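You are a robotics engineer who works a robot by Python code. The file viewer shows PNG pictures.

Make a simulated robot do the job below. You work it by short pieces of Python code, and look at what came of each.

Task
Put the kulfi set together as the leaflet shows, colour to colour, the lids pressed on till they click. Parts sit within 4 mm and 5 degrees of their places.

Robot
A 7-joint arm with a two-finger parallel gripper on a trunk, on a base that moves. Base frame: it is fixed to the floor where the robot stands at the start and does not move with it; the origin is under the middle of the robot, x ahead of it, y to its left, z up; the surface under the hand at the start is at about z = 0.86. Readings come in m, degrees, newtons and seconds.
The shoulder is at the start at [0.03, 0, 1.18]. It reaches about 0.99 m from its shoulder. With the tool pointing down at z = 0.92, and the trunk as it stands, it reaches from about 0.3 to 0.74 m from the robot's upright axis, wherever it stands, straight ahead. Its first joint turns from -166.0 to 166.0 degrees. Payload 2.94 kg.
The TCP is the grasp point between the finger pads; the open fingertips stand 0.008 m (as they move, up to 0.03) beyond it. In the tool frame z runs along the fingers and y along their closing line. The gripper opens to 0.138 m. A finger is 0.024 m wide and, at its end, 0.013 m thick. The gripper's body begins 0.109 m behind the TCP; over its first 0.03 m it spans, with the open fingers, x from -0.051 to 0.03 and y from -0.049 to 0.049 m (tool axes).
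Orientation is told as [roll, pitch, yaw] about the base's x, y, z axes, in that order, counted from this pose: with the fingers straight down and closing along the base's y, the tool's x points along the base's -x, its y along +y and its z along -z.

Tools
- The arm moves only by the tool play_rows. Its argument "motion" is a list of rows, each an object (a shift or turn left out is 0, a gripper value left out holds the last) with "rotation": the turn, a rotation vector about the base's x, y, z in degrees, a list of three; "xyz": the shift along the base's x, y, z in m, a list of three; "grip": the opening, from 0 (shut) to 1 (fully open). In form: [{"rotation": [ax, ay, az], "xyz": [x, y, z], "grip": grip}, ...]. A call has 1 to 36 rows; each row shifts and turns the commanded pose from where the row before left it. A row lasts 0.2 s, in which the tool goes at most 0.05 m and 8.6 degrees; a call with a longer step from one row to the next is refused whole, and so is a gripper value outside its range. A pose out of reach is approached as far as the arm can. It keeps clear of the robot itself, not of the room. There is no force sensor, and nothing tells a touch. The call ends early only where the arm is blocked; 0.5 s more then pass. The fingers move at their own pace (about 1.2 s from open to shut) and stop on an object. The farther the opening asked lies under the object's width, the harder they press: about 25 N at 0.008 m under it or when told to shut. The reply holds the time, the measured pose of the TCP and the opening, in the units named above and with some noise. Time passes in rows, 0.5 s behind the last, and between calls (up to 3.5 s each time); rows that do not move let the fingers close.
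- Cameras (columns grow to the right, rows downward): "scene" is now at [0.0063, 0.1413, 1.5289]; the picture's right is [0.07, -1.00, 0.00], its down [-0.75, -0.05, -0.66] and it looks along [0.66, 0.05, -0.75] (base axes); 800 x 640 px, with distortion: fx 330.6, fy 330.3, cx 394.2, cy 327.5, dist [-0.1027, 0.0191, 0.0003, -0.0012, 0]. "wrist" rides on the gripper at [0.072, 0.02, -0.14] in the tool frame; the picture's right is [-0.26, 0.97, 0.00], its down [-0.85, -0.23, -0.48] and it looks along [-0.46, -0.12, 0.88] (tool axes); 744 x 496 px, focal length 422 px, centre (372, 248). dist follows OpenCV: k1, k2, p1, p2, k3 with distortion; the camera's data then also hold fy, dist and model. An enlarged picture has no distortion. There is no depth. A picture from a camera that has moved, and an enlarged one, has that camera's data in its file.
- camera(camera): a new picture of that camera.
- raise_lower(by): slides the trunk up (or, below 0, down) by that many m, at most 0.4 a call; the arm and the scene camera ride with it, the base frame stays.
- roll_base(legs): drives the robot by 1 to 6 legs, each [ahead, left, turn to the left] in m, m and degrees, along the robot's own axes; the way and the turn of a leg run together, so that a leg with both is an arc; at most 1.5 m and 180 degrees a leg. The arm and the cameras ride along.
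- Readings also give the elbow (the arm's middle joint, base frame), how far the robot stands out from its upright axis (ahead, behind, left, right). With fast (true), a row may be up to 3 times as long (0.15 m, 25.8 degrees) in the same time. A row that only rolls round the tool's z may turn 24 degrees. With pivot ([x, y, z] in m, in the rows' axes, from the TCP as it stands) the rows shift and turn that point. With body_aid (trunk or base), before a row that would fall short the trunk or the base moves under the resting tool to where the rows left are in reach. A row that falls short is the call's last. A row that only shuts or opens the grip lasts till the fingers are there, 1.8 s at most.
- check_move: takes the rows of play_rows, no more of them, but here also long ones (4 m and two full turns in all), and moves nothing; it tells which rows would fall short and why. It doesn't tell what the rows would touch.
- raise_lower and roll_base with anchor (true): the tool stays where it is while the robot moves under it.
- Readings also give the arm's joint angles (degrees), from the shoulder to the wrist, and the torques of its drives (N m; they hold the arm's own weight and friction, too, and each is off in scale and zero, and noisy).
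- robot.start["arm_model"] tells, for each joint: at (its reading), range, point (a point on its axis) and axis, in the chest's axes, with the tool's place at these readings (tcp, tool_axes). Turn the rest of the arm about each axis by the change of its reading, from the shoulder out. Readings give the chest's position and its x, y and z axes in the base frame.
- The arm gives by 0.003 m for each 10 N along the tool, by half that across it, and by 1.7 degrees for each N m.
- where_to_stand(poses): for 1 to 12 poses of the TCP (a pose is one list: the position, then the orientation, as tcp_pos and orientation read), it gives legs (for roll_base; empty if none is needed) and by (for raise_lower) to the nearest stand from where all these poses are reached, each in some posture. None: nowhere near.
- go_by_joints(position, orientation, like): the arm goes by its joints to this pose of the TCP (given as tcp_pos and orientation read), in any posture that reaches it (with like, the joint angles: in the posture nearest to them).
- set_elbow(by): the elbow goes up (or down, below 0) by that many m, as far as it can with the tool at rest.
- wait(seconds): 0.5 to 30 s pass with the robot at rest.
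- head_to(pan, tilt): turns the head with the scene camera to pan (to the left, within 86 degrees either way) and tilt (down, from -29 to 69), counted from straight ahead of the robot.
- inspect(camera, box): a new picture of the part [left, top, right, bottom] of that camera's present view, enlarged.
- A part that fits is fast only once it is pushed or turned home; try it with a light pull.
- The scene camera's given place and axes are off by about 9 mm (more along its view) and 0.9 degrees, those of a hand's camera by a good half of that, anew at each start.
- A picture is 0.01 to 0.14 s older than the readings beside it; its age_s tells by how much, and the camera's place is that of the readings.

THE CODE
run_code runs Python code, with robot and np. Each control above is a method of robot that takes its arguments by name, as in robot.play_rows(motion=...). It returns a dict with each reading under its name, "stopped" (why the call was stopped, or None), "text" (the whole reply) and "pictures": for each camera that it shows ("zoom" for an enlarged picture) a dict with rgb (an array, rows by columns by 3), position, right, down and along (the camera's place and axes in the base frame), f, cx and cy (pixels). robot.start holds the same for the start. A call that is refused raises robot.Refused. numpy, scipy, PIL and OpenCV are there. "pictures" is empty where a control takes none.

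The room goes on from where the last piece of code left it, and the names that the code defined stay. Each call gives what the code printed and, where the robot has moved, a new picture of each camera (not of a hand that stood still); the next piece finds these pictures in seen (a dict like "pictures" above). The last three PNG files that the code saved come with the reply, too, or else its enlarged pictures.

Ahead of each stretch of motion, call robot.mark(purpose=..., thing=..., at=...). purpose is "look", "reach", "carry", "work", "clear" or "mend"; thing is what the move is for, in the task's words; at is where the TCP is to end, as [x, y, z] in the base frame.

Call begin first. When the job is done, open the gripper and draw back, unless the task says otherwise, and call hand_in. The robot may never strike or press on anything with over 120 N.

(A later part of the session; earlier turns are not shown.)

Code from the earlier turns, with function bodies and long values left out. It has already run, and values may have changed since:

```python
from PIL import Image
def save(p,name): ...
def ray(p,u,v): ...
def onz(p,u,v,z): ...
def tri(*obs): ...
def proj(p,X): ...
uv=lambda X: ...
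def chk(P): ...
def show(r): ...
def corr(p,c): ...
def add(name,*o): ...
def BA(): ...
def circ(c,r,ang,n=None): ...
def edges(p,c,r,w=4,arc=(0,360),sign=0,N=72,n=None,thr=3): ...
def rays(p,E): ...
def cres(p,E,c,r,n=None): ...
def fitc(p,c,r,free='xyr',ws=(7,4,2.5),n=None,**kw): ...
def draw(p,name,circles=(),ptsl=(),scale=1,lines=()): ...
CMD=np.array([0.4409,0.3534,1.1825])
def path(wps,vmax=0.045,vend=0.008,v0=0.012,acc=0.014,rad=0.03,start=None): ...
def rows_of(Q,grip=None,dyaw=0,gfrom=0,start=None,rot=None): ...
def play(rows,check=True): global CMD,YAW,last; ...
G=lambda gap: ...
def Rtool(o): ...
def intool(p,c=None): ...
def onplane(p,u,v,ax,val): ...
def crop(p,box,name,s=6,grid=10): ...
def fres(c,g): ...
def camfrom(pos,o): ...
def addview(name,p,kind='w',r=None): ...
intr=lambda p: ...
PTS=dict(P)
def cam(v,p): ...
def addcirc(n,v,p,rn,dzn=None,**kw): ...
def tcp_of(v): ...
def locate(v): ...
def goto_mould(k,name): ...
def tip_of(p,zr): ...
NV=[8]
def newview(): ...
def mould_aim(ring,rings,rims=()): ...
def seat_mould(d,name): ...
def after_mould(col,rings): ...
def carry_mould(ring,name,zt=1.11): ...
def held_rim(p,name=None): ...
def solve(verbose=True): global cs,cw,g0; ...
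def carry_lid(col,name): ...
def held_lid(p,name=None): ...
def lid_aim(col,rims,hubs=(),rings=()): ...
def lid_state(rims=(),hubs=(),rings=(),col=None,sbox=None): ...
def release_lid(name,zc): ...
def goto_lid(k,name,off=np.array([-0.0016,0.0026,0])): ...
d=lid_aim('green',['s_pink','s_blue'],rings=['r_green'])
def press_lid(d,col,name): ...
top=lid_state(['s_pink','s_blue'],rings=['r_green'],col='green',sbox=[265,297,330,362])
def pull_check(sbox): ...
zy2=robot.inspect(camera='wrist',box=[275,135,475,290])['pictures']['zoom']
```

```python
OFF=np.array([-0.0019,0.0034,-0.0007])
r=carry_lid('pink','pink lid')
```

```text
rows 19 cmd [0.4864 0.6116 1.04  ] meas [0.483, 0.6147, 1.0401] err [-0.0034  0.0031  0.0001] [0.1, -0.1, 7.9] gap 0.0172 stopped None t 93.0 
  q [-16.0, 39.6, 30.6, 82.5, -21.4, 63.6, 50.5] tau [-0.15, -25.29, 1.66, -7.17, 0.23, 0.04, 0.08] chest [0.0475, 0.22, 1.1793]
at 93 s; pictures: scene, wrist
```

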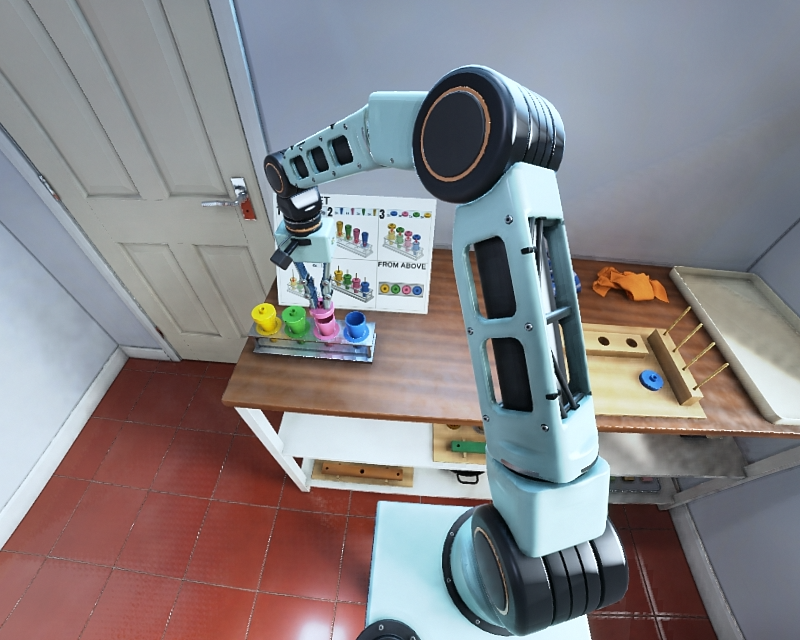

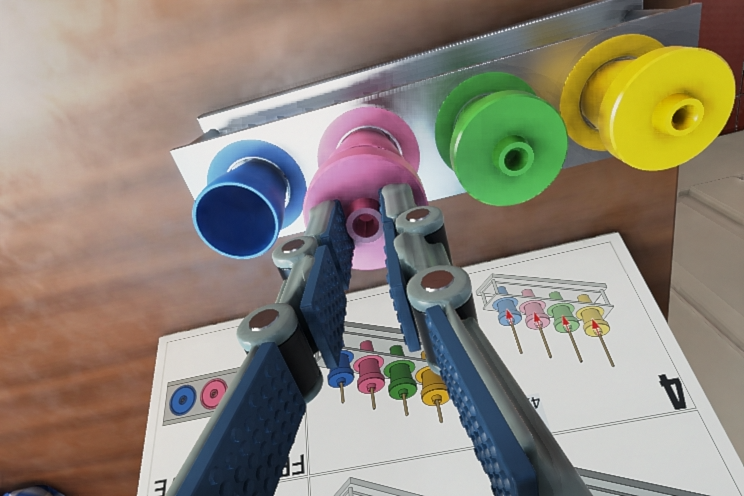

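```python
d=lid_aim('pink',['s_blue'],hubs=['h_yel'],rings=['r_pink'])
n='W%d'%(NV[0]-1)
zh=robot.inspect(camera='wrist',box=[440,40,720,225])['pictures']['zoom']
for k in('h_green','h_yel'):addcirc(k,n,zh,'r_hub',ws=(5,3,2));addcirc(k,n,zh,'r_fun',ws=(4,3,2),sign=1)
```

```text
s_blue W26 [0.4936 0.5434 0.9737 0.0207] e 0.00003 72
  h_yel W26 [0.4647 0.7582 0.9855 0.008 ] e 0.00004 71
  r_pink W26 [0.4831 0.6153 0.9268 0.0308] e 0.00006 62
located W26 [0.4843 0.6156 1.0397] t-CMD [-0.0021  0.0041 -0.0003] axis [ 0.0005  0.0003 -1.    ] rms 0.55
hub in tool [0.0009 0.0002 0.0193 0.0055] 0.00001 72 | top [0.0004 0.     0.0287 0.0261] 0.00002 40
rim - lid bottom [ 0.0006 -0.0007 -0.0246]
  h_green W26 [0.475  0.686  0.9865 0.008 ] e 0.00002 70
  h_green W26 [0.475  0.6859 0.9865 0.0055] e 0.00001 71
  h_yel W26 [0.4659 0.7588 0.9855 0.008 ] e 0.00002 69
  h_yel W26 [0.4659 0.7587 0.9855 0.0055] e 0.00009 57
at 93 s; pictures: a.png
```

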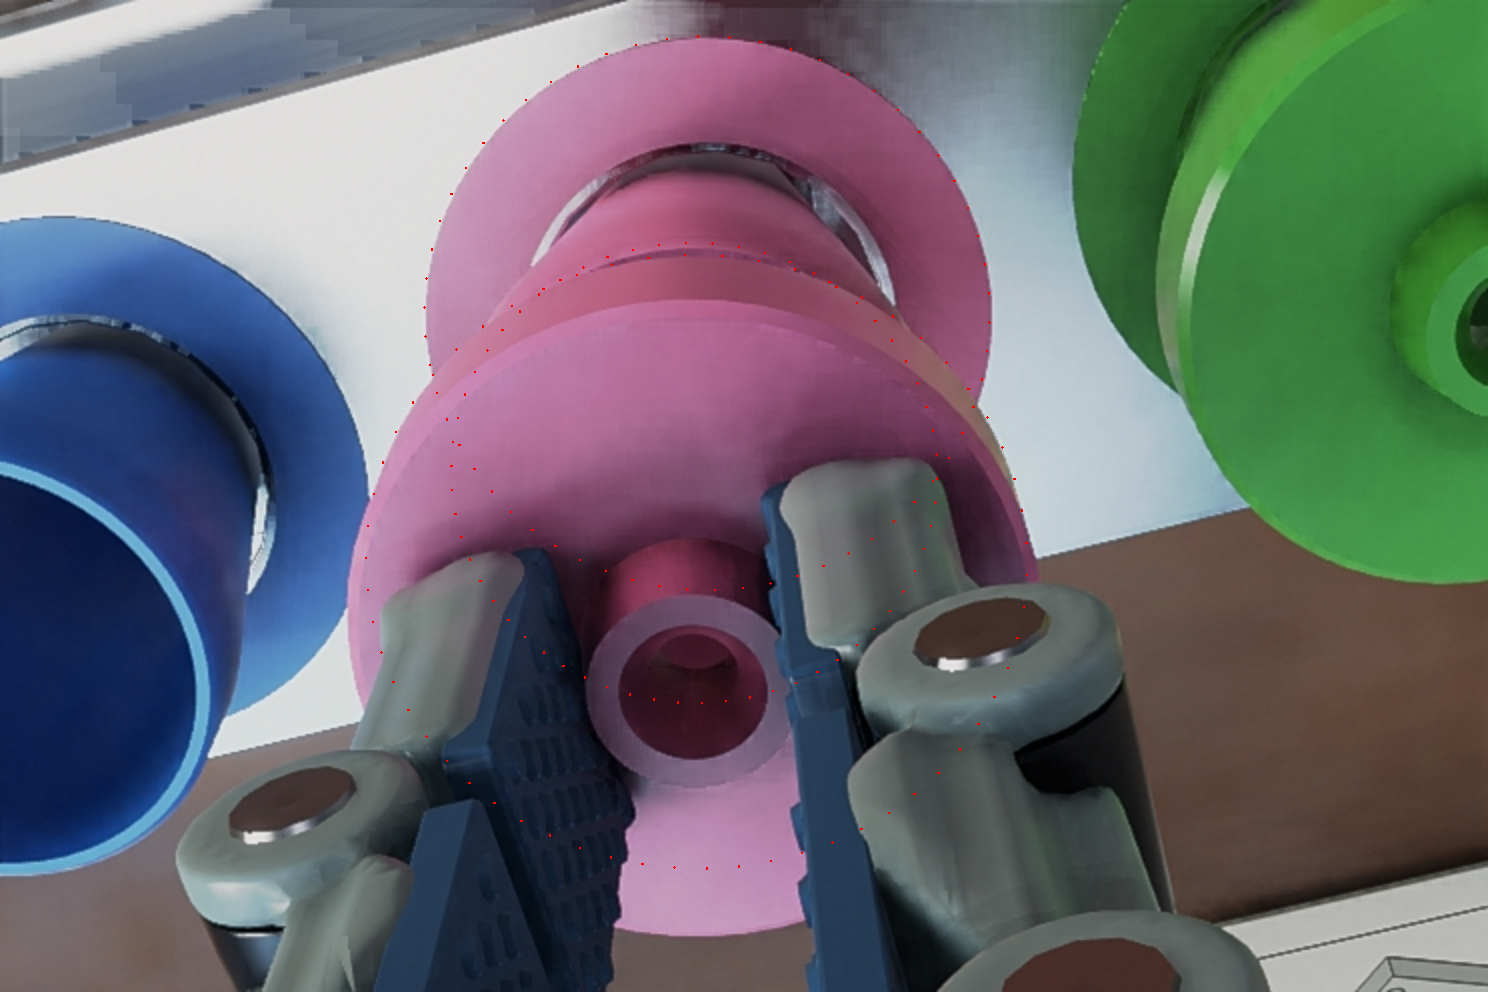

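```python
home=press_lid(d,'pink','pink lid')
top=lid_state(['s_blue'],hubs=['h_green'],rings=['r_pink'],col='pink')
if home is not None and top[2]-PTS['s_pink'][2]<0.0037:
    PTS['h_pink']=top+[0,0,0.0096]
    pull_check([295,302,360,367])
```

```text
rows 6 cmd [0.487  0.6109 1.0068] meas [0.4854, 0.6135, 1.0068] err [-0.0016  0.0026  0.    ] [0.1, -0.1, 7.9] gap 0.0172 stopped None t 94.5 
  q [-16.6, 41.9, 29.3, 84.2, -22.3, 59.7, 51.1] tau [-1.07, -24.85, 1.44, -6.95, 0.05, 0.01, 0.16] chest [0.0475, 0.22, 1.1793]
rows 4 cmd [0.487  0.6109 0.9963] meas [0.4857, 0.6139, 1.006] err [-0.0013  0.003   0.0097] [0.1, -0.4, 7.9] gap 0.0172 stopped None t 95.4 
  q [-16.8, 42.2, 29.1, 84.1, -22.5, 59.3, 51.2] tau [-1.28, -11.31, 0.22, -2.18, 0.17, -0.4, 0.16] chest [0.0474, 0.2171, 1.181]
  s_blue W27 [0.4942 0.544  0.9737 0.0208] e 0.00002 72
  h_green W27 [0.4744 0.6855 0.9865 0.0079] e 0.00003 72
  r_pink W27 [0.4839 0.6157 0.9268 0.0308] e 0.00004 58
located W27 [0.4856 0.6151 1.0065] t-CMD [-0.0014  0.0042  0.0102] axis [ 0.0008  0.0039 -1.    ] rms 1.12
hub in tool [0.0008 0.0002 0.0193 0.0055] 0.00001 72 | top [0.0004 0.0001 0.0286 0.0261] 0.00002 47
lid top - rim [0.0007 0.0002 0.0041]
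at 95 s; pictures: scene, wrist, a.png
```

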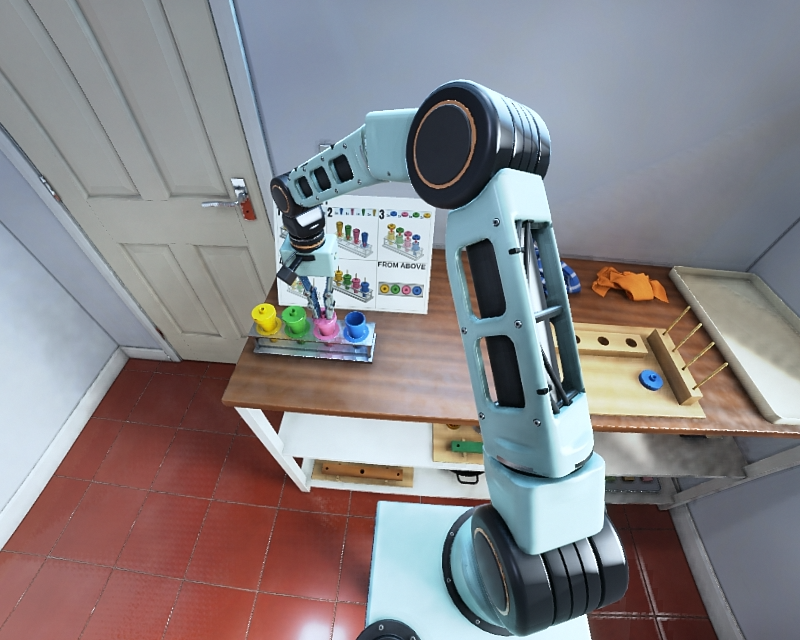

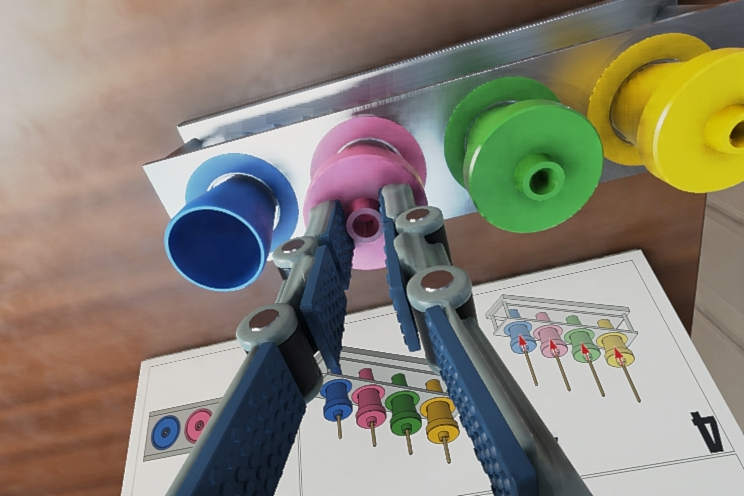

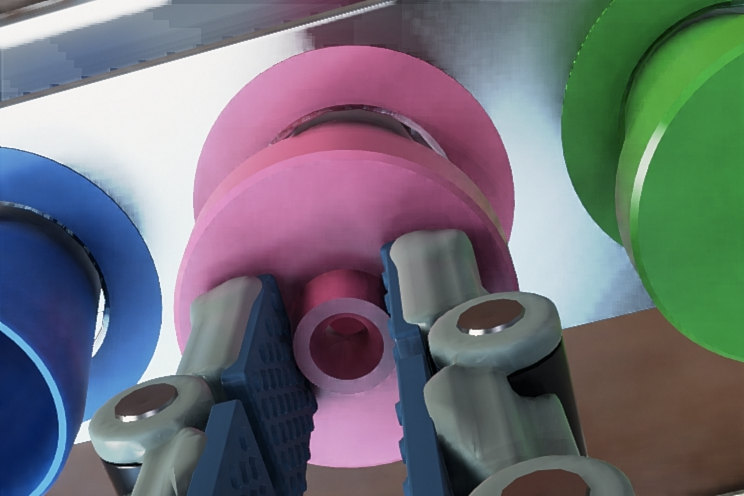

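```python
n,p=newview()
addcirc('s_blue',n,p,'r_in',sign=1,ws=(5,3,2));addcirc('r_pink',n,p,'r_ring',arc=(120,250),ws=(4,2.5));addcirc('r_yel',n,p,'r_ring',arc=(170,290),ws=(4,2.5))
zh=robot.inspect(camera='wrist',box=[460,110,620,240])['pictures']['zoom']
addcirc('h_green',n,zh,'r_hub',ws=(8,4,2));addcirc('h_green',n,zh,'r_fun',ws=(6,3,2),sign=1)
solve(False);print({k:PTS[k] for k in PTS if k[:2] in('h_','s_')})
top=lid_state(['s_blue'],hubs=['h_green'],rings=['r_pink'],col='pink',sbox=[250,295,370,365])
```

```text
s_blue W28 [0.4942 0.544  0.9737 0.0208] e 0.00002 72
  r_pink W28 [0.4839 0.6157 0.9268 0.0308] e 0.00004 58
  r_yel W28 [0.4648 0.7574 0.9269 0.0302] e 0.00011 59
  h_green W28 [0.4746 0.6857 0.9865 0.0079] e 0.00001 71
  h_green W28 [0.4746 0.6857 0.9865 0.0055] e 0.00001 61
rms 0.7376366700622519 cw [ 0.0028 -0.0025  0.0028 -0.0023 -0.0042  0.0015] sd [0.0002 0.0005 0.0011 0.0009 0.0009 0.0007] 
 g [0.0116 0.0338 0.0011 0.0131 0.0129 0.0366 0.0077 0.0284] {'r_in': 0.0207, 'r_ring': 0.031, 'r_lid': 0.0263, 'dz_lid': -0.0086, 'r_hub': 0.008, 'r_fun': 0.0055}
{'s_green': array([0.4752, 0.6861, 0.9737]), 's_blue': array([0.4944, 0.5439, 0.9736]), 's_yel': array([0.4657, 0.7583, 0.9742]), 's_pink': array([0.4844, 0.6149, 0.9737]), 'h_yel': array([0.4657, 0.7585, 0.9857]), 'h_green': array([0.4751, 0.686 , 0.9859])}
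  s_blue W29 [0.4942 0.544  0.9736 0.0208] e 0.00002 72
  h_green W29 [0.4746 0.6858 0.9859 0.008 ] e 0.00004 72
  r_pink W29 [0.4839 0.6157 0.9268 0.0308] e 0.00005 58
located W29 [0.4854 0.6149 1.0061] t-CMD [-0.0016  0.004   0.0099] axis [ 0.0036  0.0032 -1.    ] rms 0.58
hub in tool [0.0008 0.0002 0.0193 0.0055] 0.00002 72 | top [0.0004 0.0001 0.0286 0.0261] 0.00002 48
lid top - rim [0.0007 0.0001 0.0038]
at 95 s; pictures: a.png, b.png
```

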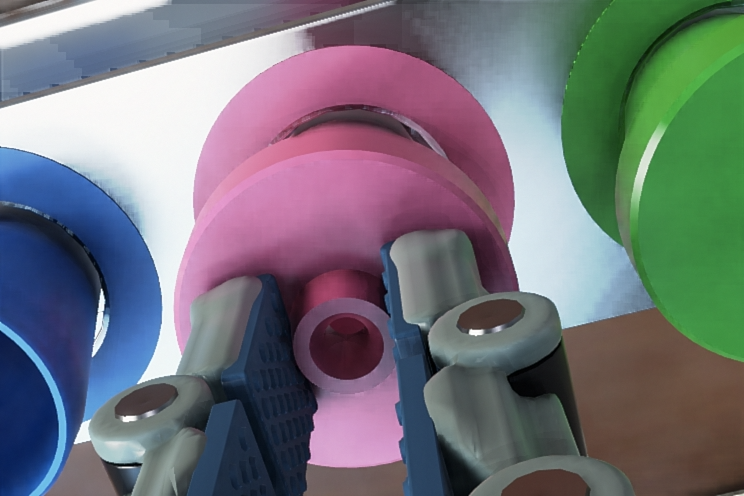

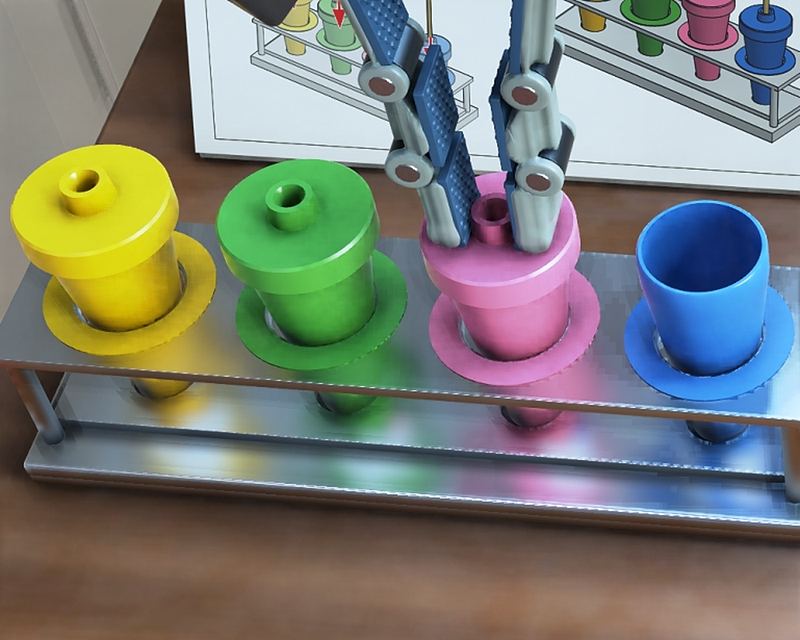

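```python
PTS['h_pink']=top+[0,0,0.009]
pull_check([295,302,360,367])
```

```text
rows 3 cmd [0.487  0.6109 1.0113] meas [0.4855, 0.6138, 1.0112] err [-0.0015  0.0029 -0.0001] [-0.1, -0.1, 7.9] gap 0.0172 stopped None t 96.4 
  q [-15.7, 41.9, 30.8, 84.1, -23.2, 60.4, 51.7] tau [-0.97, -24.57, 1.77, -7.76, 0.22, 0.13, 0.06] chest [0.0486, 0.219, 1.1797]
at 96 s; pictures: scene, wrist, a.png
```

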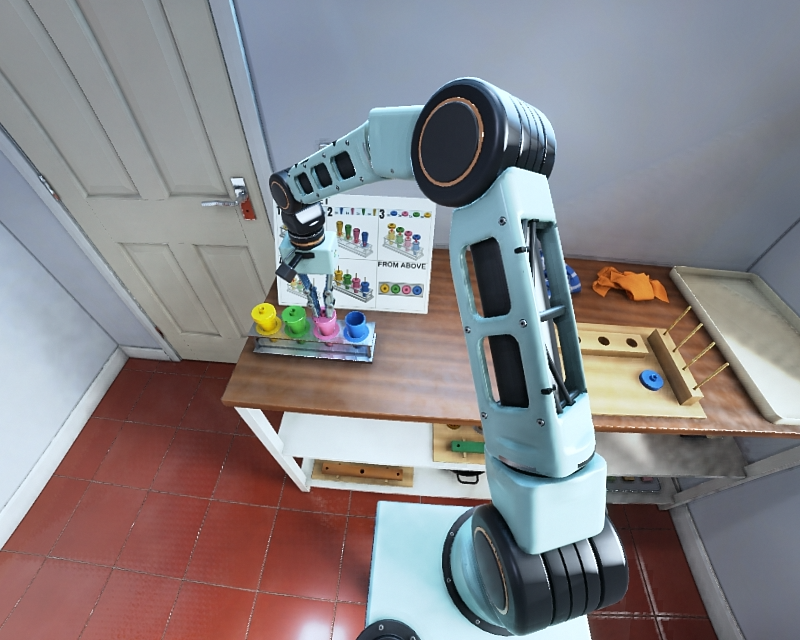

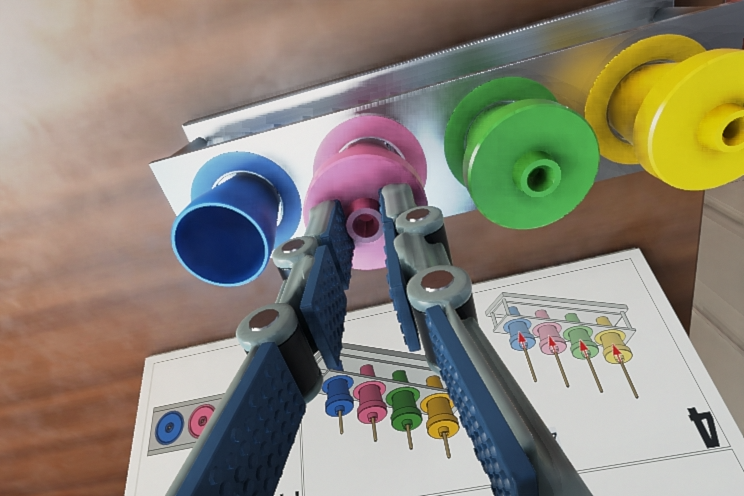

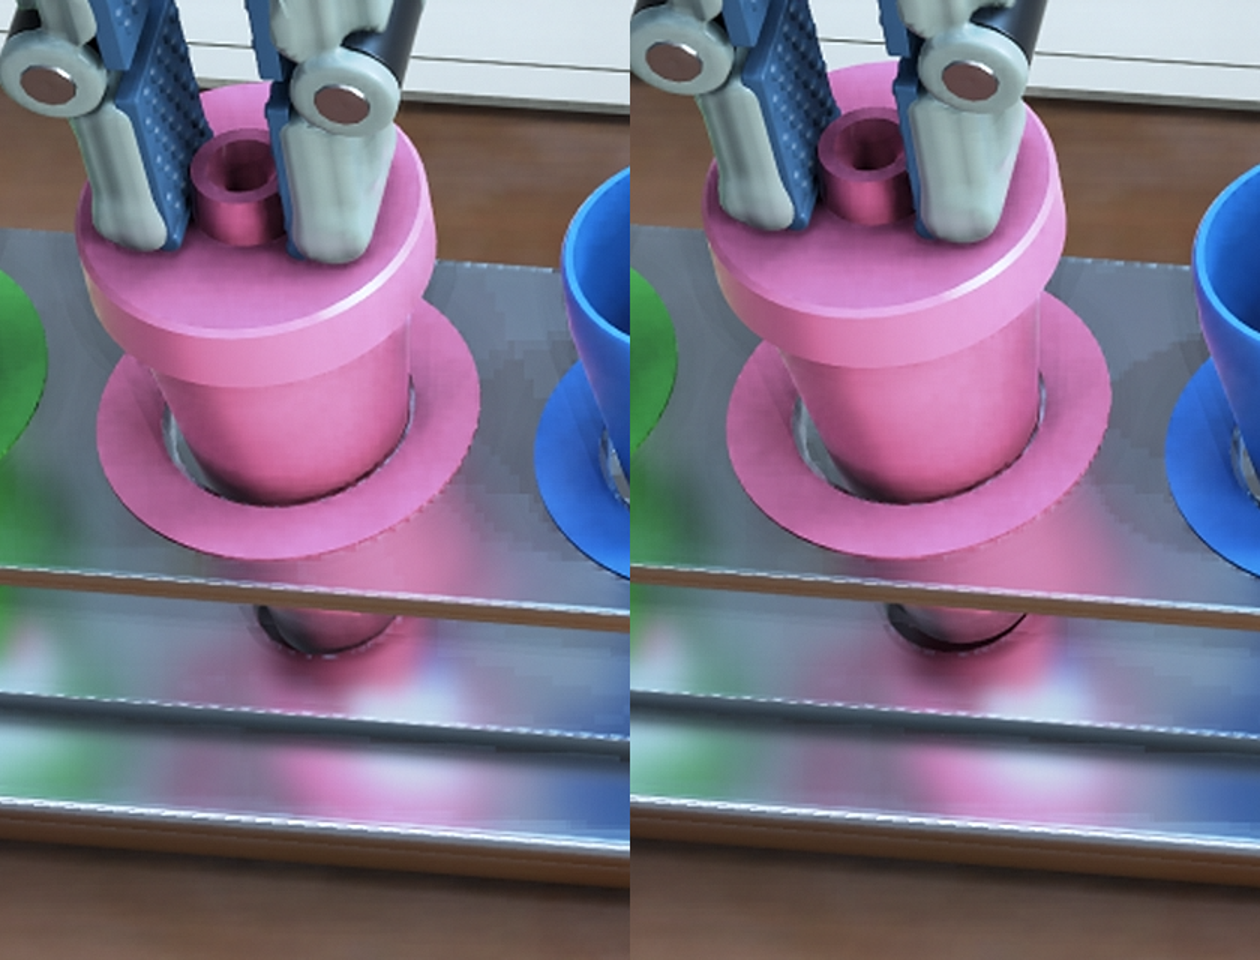

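```python
release_lid('pink lid',1.0058)
r=goto_lid('l_blue','blue lid')
zy2=robot.inspect(camera='wrist',box=[275,135,475,290])['pictures']['zoom'];held_lid(zy2);save(zy2,'a.png')
```

```text
rows 3 cmd [0.487  0.6109 1.0058] meas [0.4841, 0.6134, 1.0069] err [-0.0029  0.0025  0.0011] [-0.1, -0.1, 7.9] gap 0.0341 stopped None t 97.3 
  q [-15.8, 42.2, 30.6, 84.2, -23.4, 59.9, 51.7] tau [-0.73, -23.14, 1.58, -6.72, 0.16, 0.04, 0.08] chest [0.0483, 0.2188, 1.1799]
rows 25 cmd [ 0.5477 -0.1921  0.9108] meas [0.5455, -0.1885, 0.9102] err [-0.0022  0.0036 -0.0006] [-0.2, -0.1, 8.0] gap 0.0171 stopped None t 103.4 
  q [60.3, 57.1, 19.6, 69.3, -19.7, 56.6, -38.1] tau [-0.98, -28.93, 1.42, -6.94, 0.28, 0.21, 0.05] chest [0.0484, 0.219, 1.1797]
hub in tool [0.0006 0.0002 0.0193 0.0055] 0.00001 69 | top [0.0001 0.0001 0.0288 0.0261] 0.00001 45
at 103 s; pictures: scene, wrist, a.png
```

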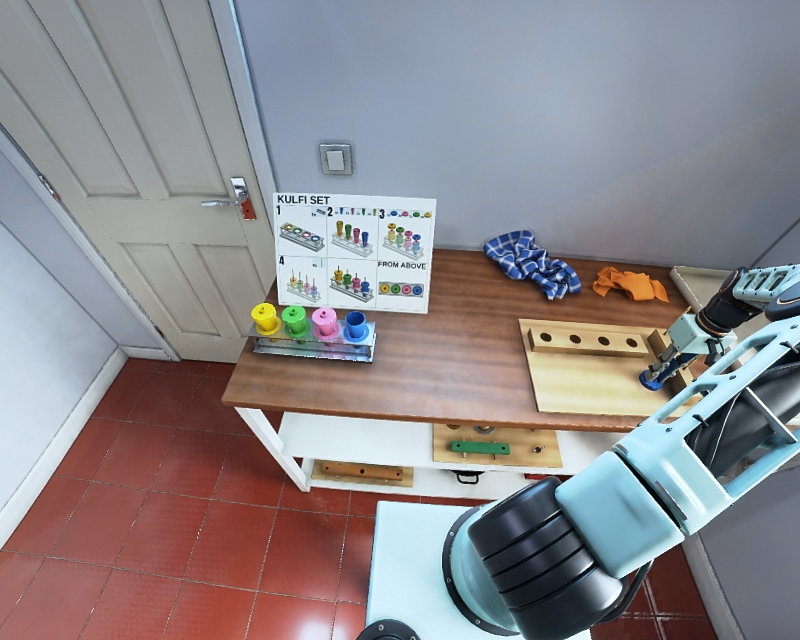

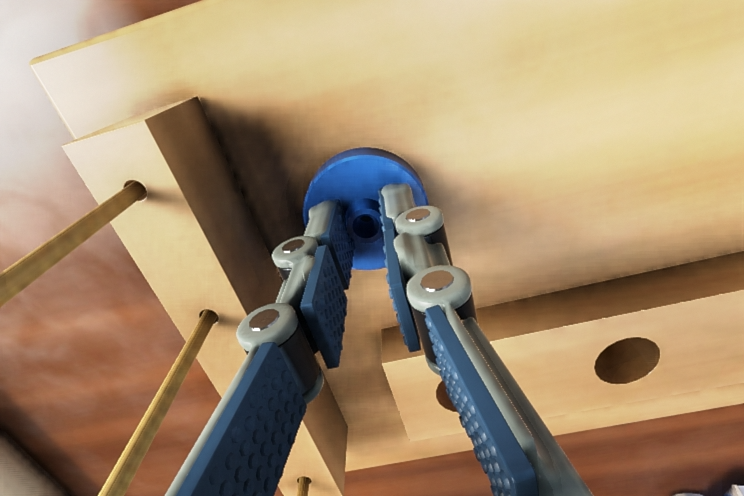

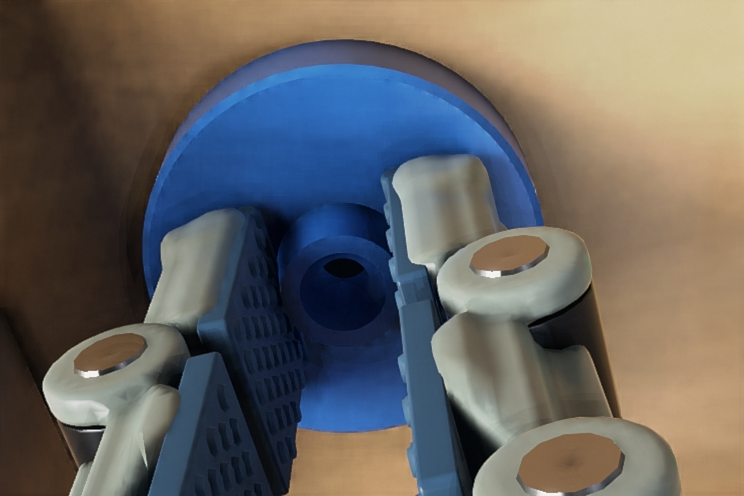

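```python
n,p=newview();Wst2=(n,p);addcirc('l_blue',n,zy2,'r_fun',ws=(5,3,2),sign=1);locate(n)
zst2=robot.inspect(camera='wrist',box=[0,150,260,496])['pictures']['zoom']
OFF=np.array([-0.0018,0.004,-0.0005])
r=carry_lid('blue','blue lid')
```

```text
l_blue W30 [ 0.5464 -0.1885  0.8889  0.0056] e 0.00002 67
located W30 [ 0.5461 -0.1894  0.9095] t-CMD [-0.0017  0.0027 -0.0013] axis [ 0.0005 -0.0035 -1.    ] rms 0.57
rows 22 cmd [0.4962 0.5399 1.04  ] meas [0.4941, 0.5429, 1.039] err [-0.0021  0.003  -0.001 ] [-0.2, -0.1, 8.0] gap 0.0171 stopped None t 108.3 
  q [-6.4, 34.1, 32.2, 92.5, -20.4, 59.3, 44.8] tau [-0.43, -23.35, 1.83, -7.72, 0.24, 0.16, 0.03] chest [0.0485, 0.219, 1.18]
at 108 s; pictures: scene, wrist, 244_zoom.png
```

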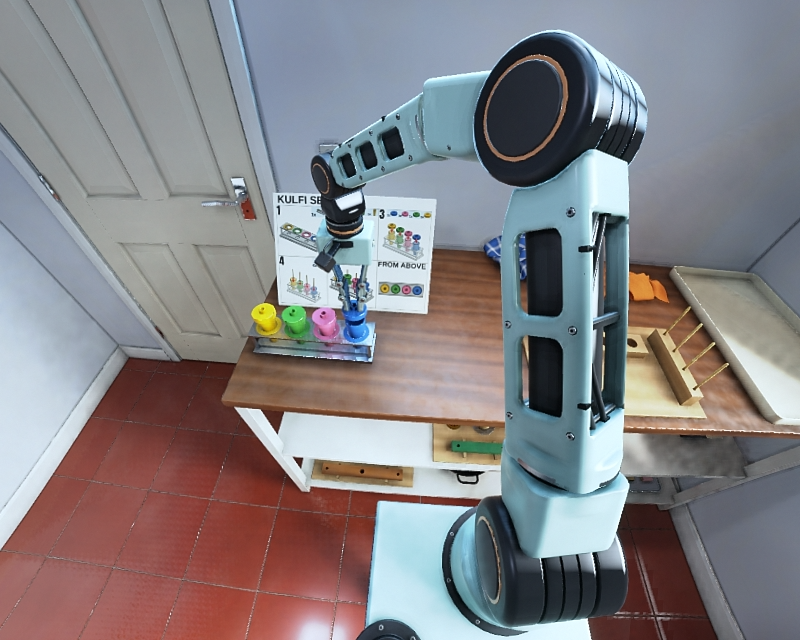

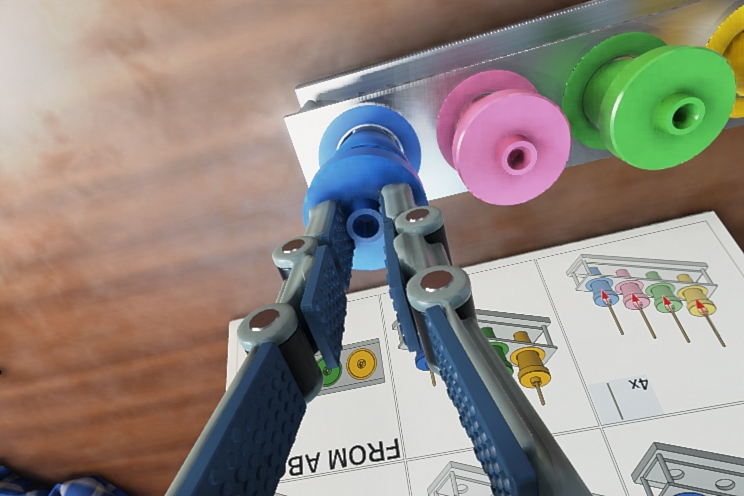

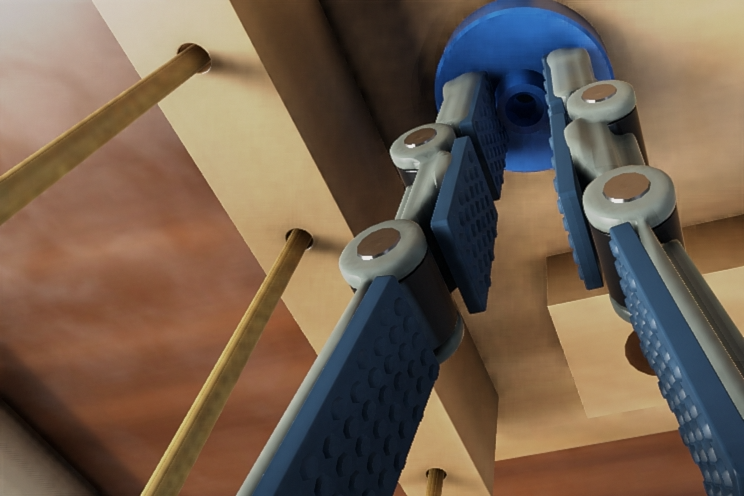

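```python
d=lid_aim('blue',[],hubs=['h_green'],rings=['r_blue','r_pink'])
n='W%d'%(NV[0]-1)
zh=robot.inspect(camera='wrist',box=[440,40,720,225])['pictures']['zoom']
for k in('h_green','h_pink'):addcirc(k,n,zh,'r_hub',ws=(5,3,2));addcirc(k,n,zh,'r_fun',ws=(4,3,2),sign=1)
```

```text
h_green W31 [0.4746 0.6857 0.9859 0.008 ] e 0.00003 70
  r_blue W31 [0.4933 0.5442 0.9266 0.0308] e 0.00004 68
  r_pink W31 [0.4841 0.6156 0.9268 0.0313] e 0.00004 57
located W31 [0.494  0.5435 1.0395] t-CMD [-0.0022  0.0036 -0.0005] axis [ 0.0042 -0.0014 -1.    ] rms 0.77
hub in tool [0.0006 0.0002 0.0193 0.0055] 0.00002 72 | top [0.0001 0.     0.0289 0.0261] 0.00001 49
rim - lid bottom [ 0.0003  0.0005 -0.0244]
  h_green W31 [0.4752 0.6863 0.9859 0.008 ] e 0.00001 72
  h_green W31 [0.4752 0.6861 0.9859 0.0055] e 0.00011 68
  h_pink W31 [0.4845 0.615  0.9865 0.008 ] e 0.00001 70
  h_pink W31 [0.4845 0.615  0.9865 0.0055] e 0.00002 70
at 108 s; pictures: a.png
```

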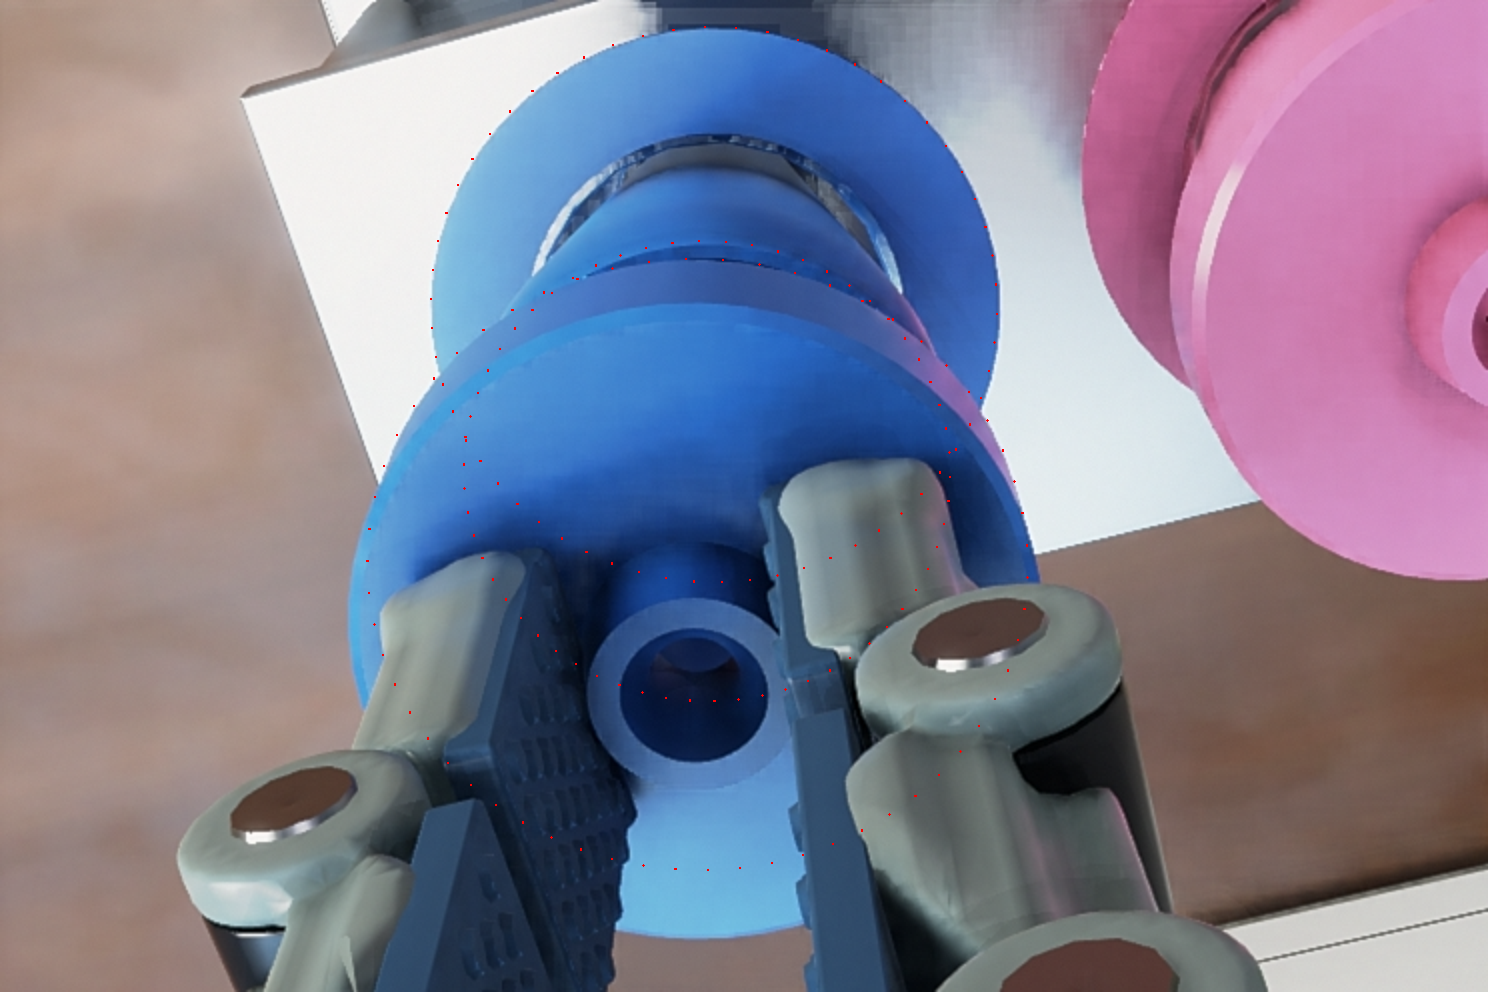

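```python
d[0]=0.0
home=press_lid(d,'blue','blue lid')
top=lid_state([],hubs=['h_pink'],rings=['r_blue','r_pink'],col='blue')
if home is not None and top[2]-PTS['s_blue'][2]<0.0045:
    PTS['h_blue']=top+[0,0,0.009]
    pull_check([325,305,390,370])
```

```text
rows 6 cmd [0.4962 0.5404 1.007 ] meas [0.4935, 0.5421, 1.0076] err [-0.0027  0.0017  0.0006] [-0.2, -0.2, 8.0] gap 0.0171 stopped None t 109.8 
  q [-7.5, 36.4, 30.7, 94.4, -21.9, 55.2, 46.0] tau [-0.88, -22.42, 1.58, -7.29, 0.16, 0.12, 0.09] chest [0.0485, 0.219, 1.18]
rows 4 cmd [0.4962 0.5404 0.9965] meas [0.4959, 0.5433, 1.0055] err [-0.0003  0.0029  0.009 ] [-0.1, -0.5, 7.9] gap 0.0171 stopped None t 110.8 
  q [-7.6, 36.8, 30.5, 94.0, -22.0, 55.0, 45.9] tau [-0.71, -9.16, 0.11, -2.04, 0.01, -0.49, 0.05] chest [0.047, 0.218, 1.1797]
  h_pink W32 [0.4843 0.6139 0.9865 0.0079] e 0.00003 72
  r_blue W32 [0.4934 0.5439 0.9266 0.0306] e 0.00004 66
  r_pink W32 [0.4849 0.6149 0.9268 0.0314] e 0.00005 64
located W32 [0.4949 0.5442 1.0071] t-CMD [-0.0012  0.0038  0.0106] axis [-0.     -0.0001 -1.    ] rms 1.22
hub in tool [0.0005 0.0002 0.0193 0.0055] 0.00003 72 | top [0.0002 0.0001 0.0284 0.0261] 0.00002 42
lid top - rim [0.0004 0.0003 0.005 ]
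at 111 s; pictures: scene, wrist, a.png
```

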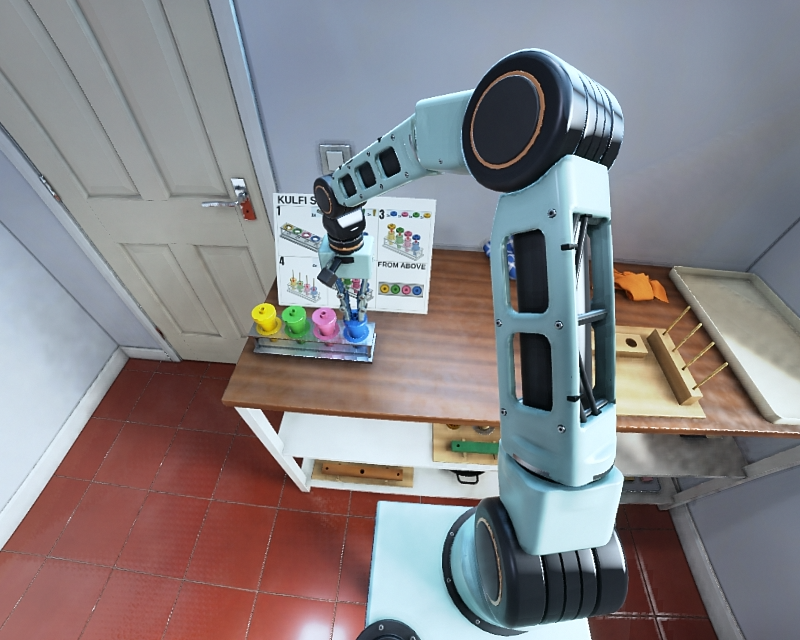

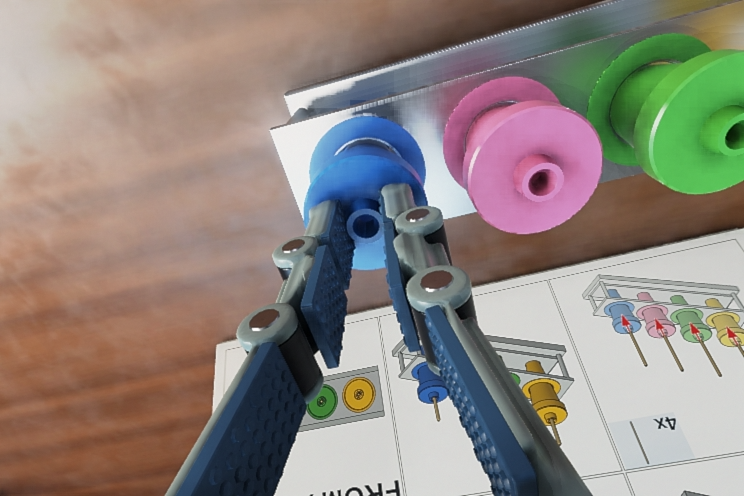

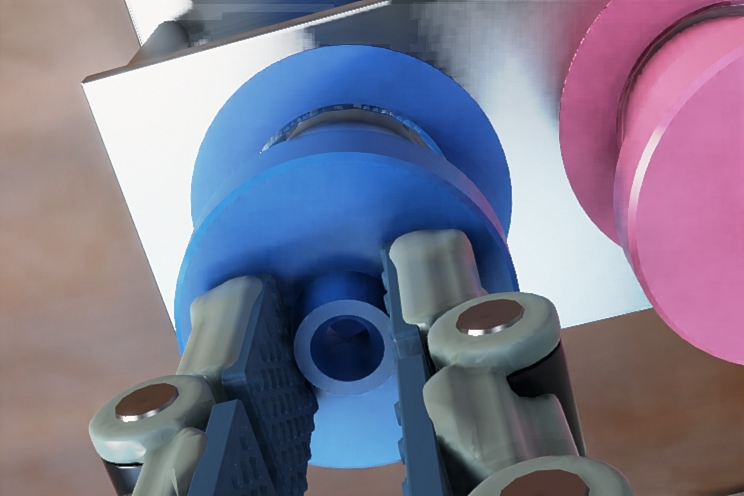

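```python
n,p=newview()
addcirc('r_blue',n,p,'r_ring',arc=(110,265),ws=(4,2.5));addcirc('r_pink',n,p,'r_ring',arc=(170,290),ws=(4,2.5))
zh=robot.inspect(camera='wrist',box=[460,110,620,240])['pictures']['zoom']
addcirc('h_pink',n,zh,'r_hub',ws=(8,4,2));addcirc('h_pink',n,zh,'r_fun',ws=(6,3,2),sign=1)
solve(False);print({k:PTS[k] for k in PTS if k[:2] in('h_','s_')})
top=lid_state([],hubs=['h_pink'],rings=['r_blue','r_pink'],col='blue')
PTS['h_blue']=top+[0,0,0.009]
pull_check([325,305,390,370])
```

```text
r_blue W33 [0.4935 0.5439 0.9266 0.0307] e 0.00005 66
  r_pink W33 [0.4839 0.6145 0.9268 0.0303] e 0.00007 63
  h_pink W33 [0.4845 0.614  0.9865 0.0079] e 0.00001 72
  h_pink W33 [0.4847 0.6143 0.9865 0.0054] e 0.00012 58
rms 0.7579967014663986 cw [ 0.0028 -0.0025  0.0028 -0.0022 -0.0045  0.0016] sd [0.0002 0.0005 0.0011 0.0009 0.0008 0.0007] 
 g [0.0116 0.0338 0.0011 0.0131 0.0129 0.0366 0.0077 0.0284] {'r_in': 0.0207, 'r_ring': 0.031, 'r_lid': 0.0263, 'dz_lid': -0.0086, 'r_hub': 0.008, 'r_fun': 0.0055}
{'s_green': array([0.4752, 0.6861, 0.9737]), 's_blue': array([0.4944, 0.5438, 0.9736]), 's_yel': array([0.4657, 0.7582, 0.9741]), 's_pink': array([0.4845, 0.6149, 0.9737]), 'h_yel': array([0.4658, 0.7585, 0.9857]), 'h_green': array([0.4752, 0.6861, 0.9857]), 'h_pink': array([0.4847, 0.6151, 0.986 ])}
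  h_pink W34 [0.4845 0.6141 0.986  0.0079] e 0.00003 71
  r_blue W34 [0.4935 0.5439 0.9266 0.0306] e 0.00004 66
  r_pink W34 [0.4849 0.6149 0.9267 0.0314] e 0.00004 65
located W34 [0.4946 0.5443 1.0067] t-CMD [-0.0016  0.0039  0.0102] axis [ 0.0065 -0.0014 -1.    ] rms 0.85
hub in tool [0.0005 0.0002 0.0193 0.0055] 0.00002 72 | top [0.0002 0.0001 0.0284 0.0261] 0.00002 44
lid top - rim [0.0001 0.0004 0.0048]
rows 3 cmd [0.4962 0.5404 1.0115] meas [0.4937, 0.5427, 1.0106] err [-0.0025  0.0023 -0.0009] [0.0, -0.1, 8.0] gap 0.0171 stopped None t 111.8 
  q [-6.3, 36.4, 32.4, 94.0, -22.7, 56.2, 46.5] tau [-0.57, -23.29, 1.89, -7.18, 0.05, -0.07, 0.1] chest [0.0478, 0.2198, 1.179]
at 112 s; pictures: scene, wrist, a.png
```

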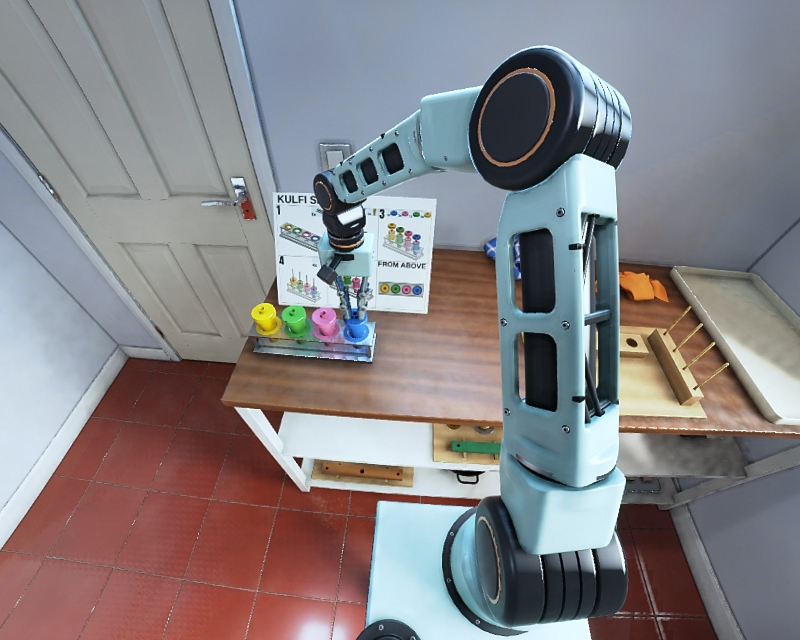

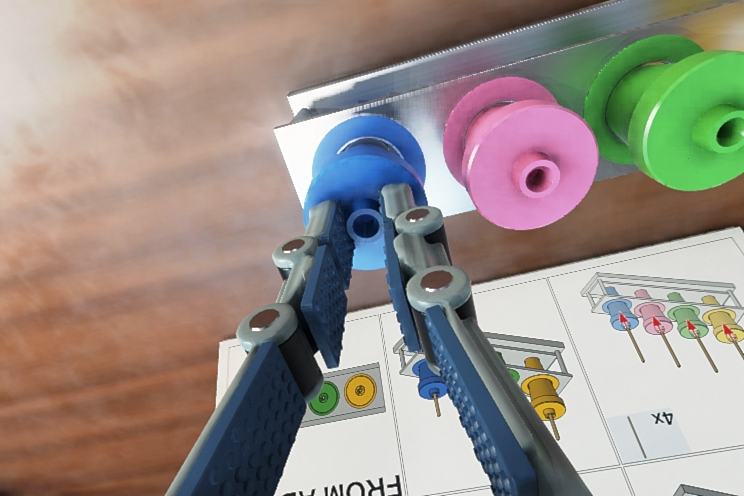

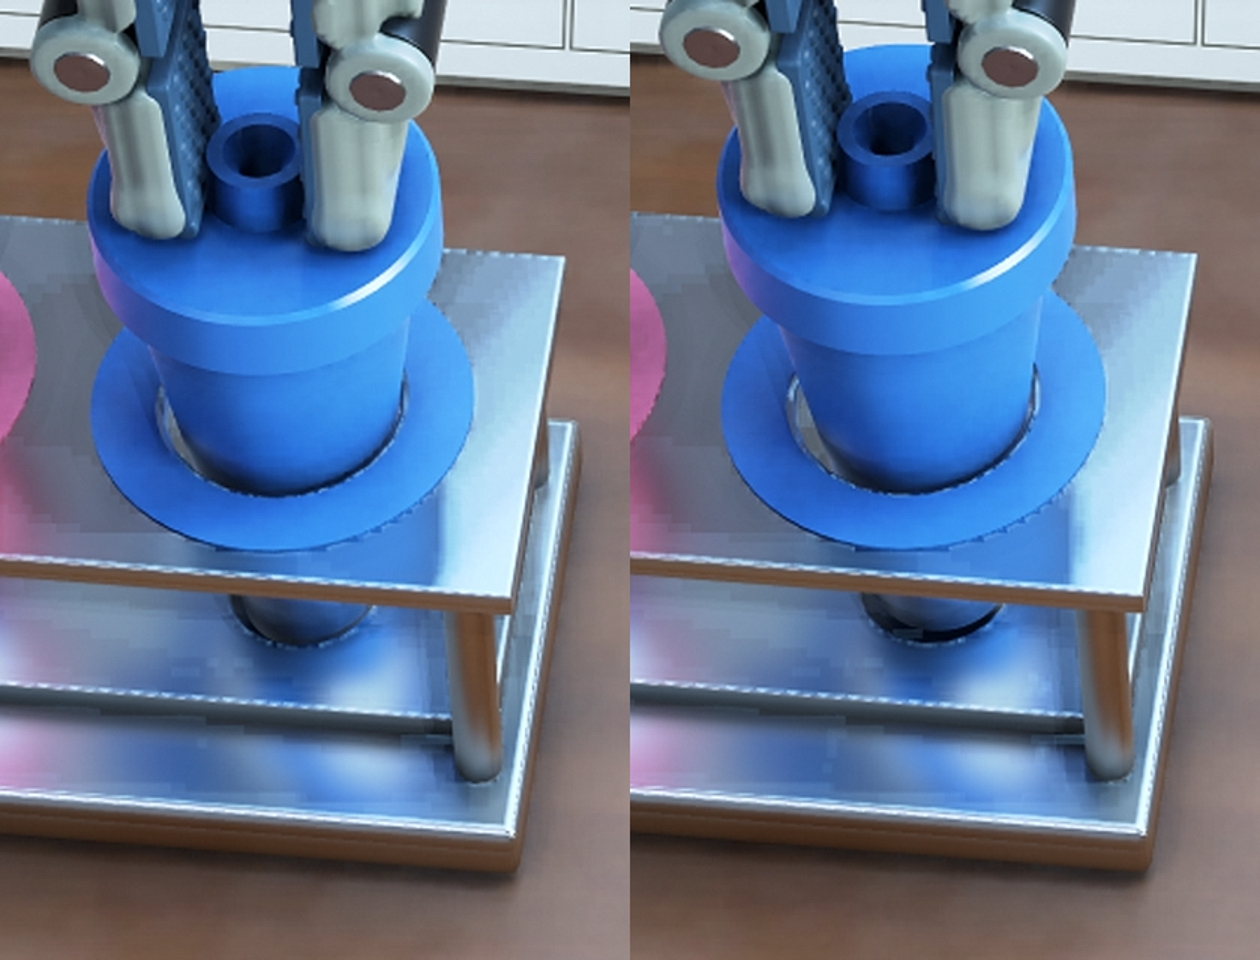

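```python
release_lid('blue lid',1.0058)
GAPS=0.024
r=robot.raise_lower(by=0.05);show(r);last=r
```

```text
rows 3 cmd [0.4962 0.5404 1.0058] meas [0.4941, 0.5421, 1.0078] err [-0.0021  0.0017  0.002 ] [0.1, -0.2, 8.0] gap 0.0336 stopped None t 112.7 
  q [-6.4, 36.8, 32.1, 94.2, -22.9, 55.5, 46.7] tau [-1.41, -19.87, 1.57, -6.55, 0.07, -0.02, 0.13] chest [0.0476, 0.2196, 1.1792]
{'stopped': None, 'clock': 113.9, 'tcp_pos': [0.4943, 0.5428, 1.0556], 'orientation': [0.0, -0.1, 8.0], 'finger_gap': 0.0338, 'joint angles': [-6.2, 37.1, 32.5, 94.3, -23.3, 55.5, 46.9], 'joint torques': [-0.65, -23.15, 1.92, -7.55, 0.26, 0.19, 0.04], 'robot x, y, heading': [0.0438, 0.2163, 8.3], 'chest position': [0.0477, 0.2188, 1.2315]}
at 114 s; pictures: scene, wrist
```

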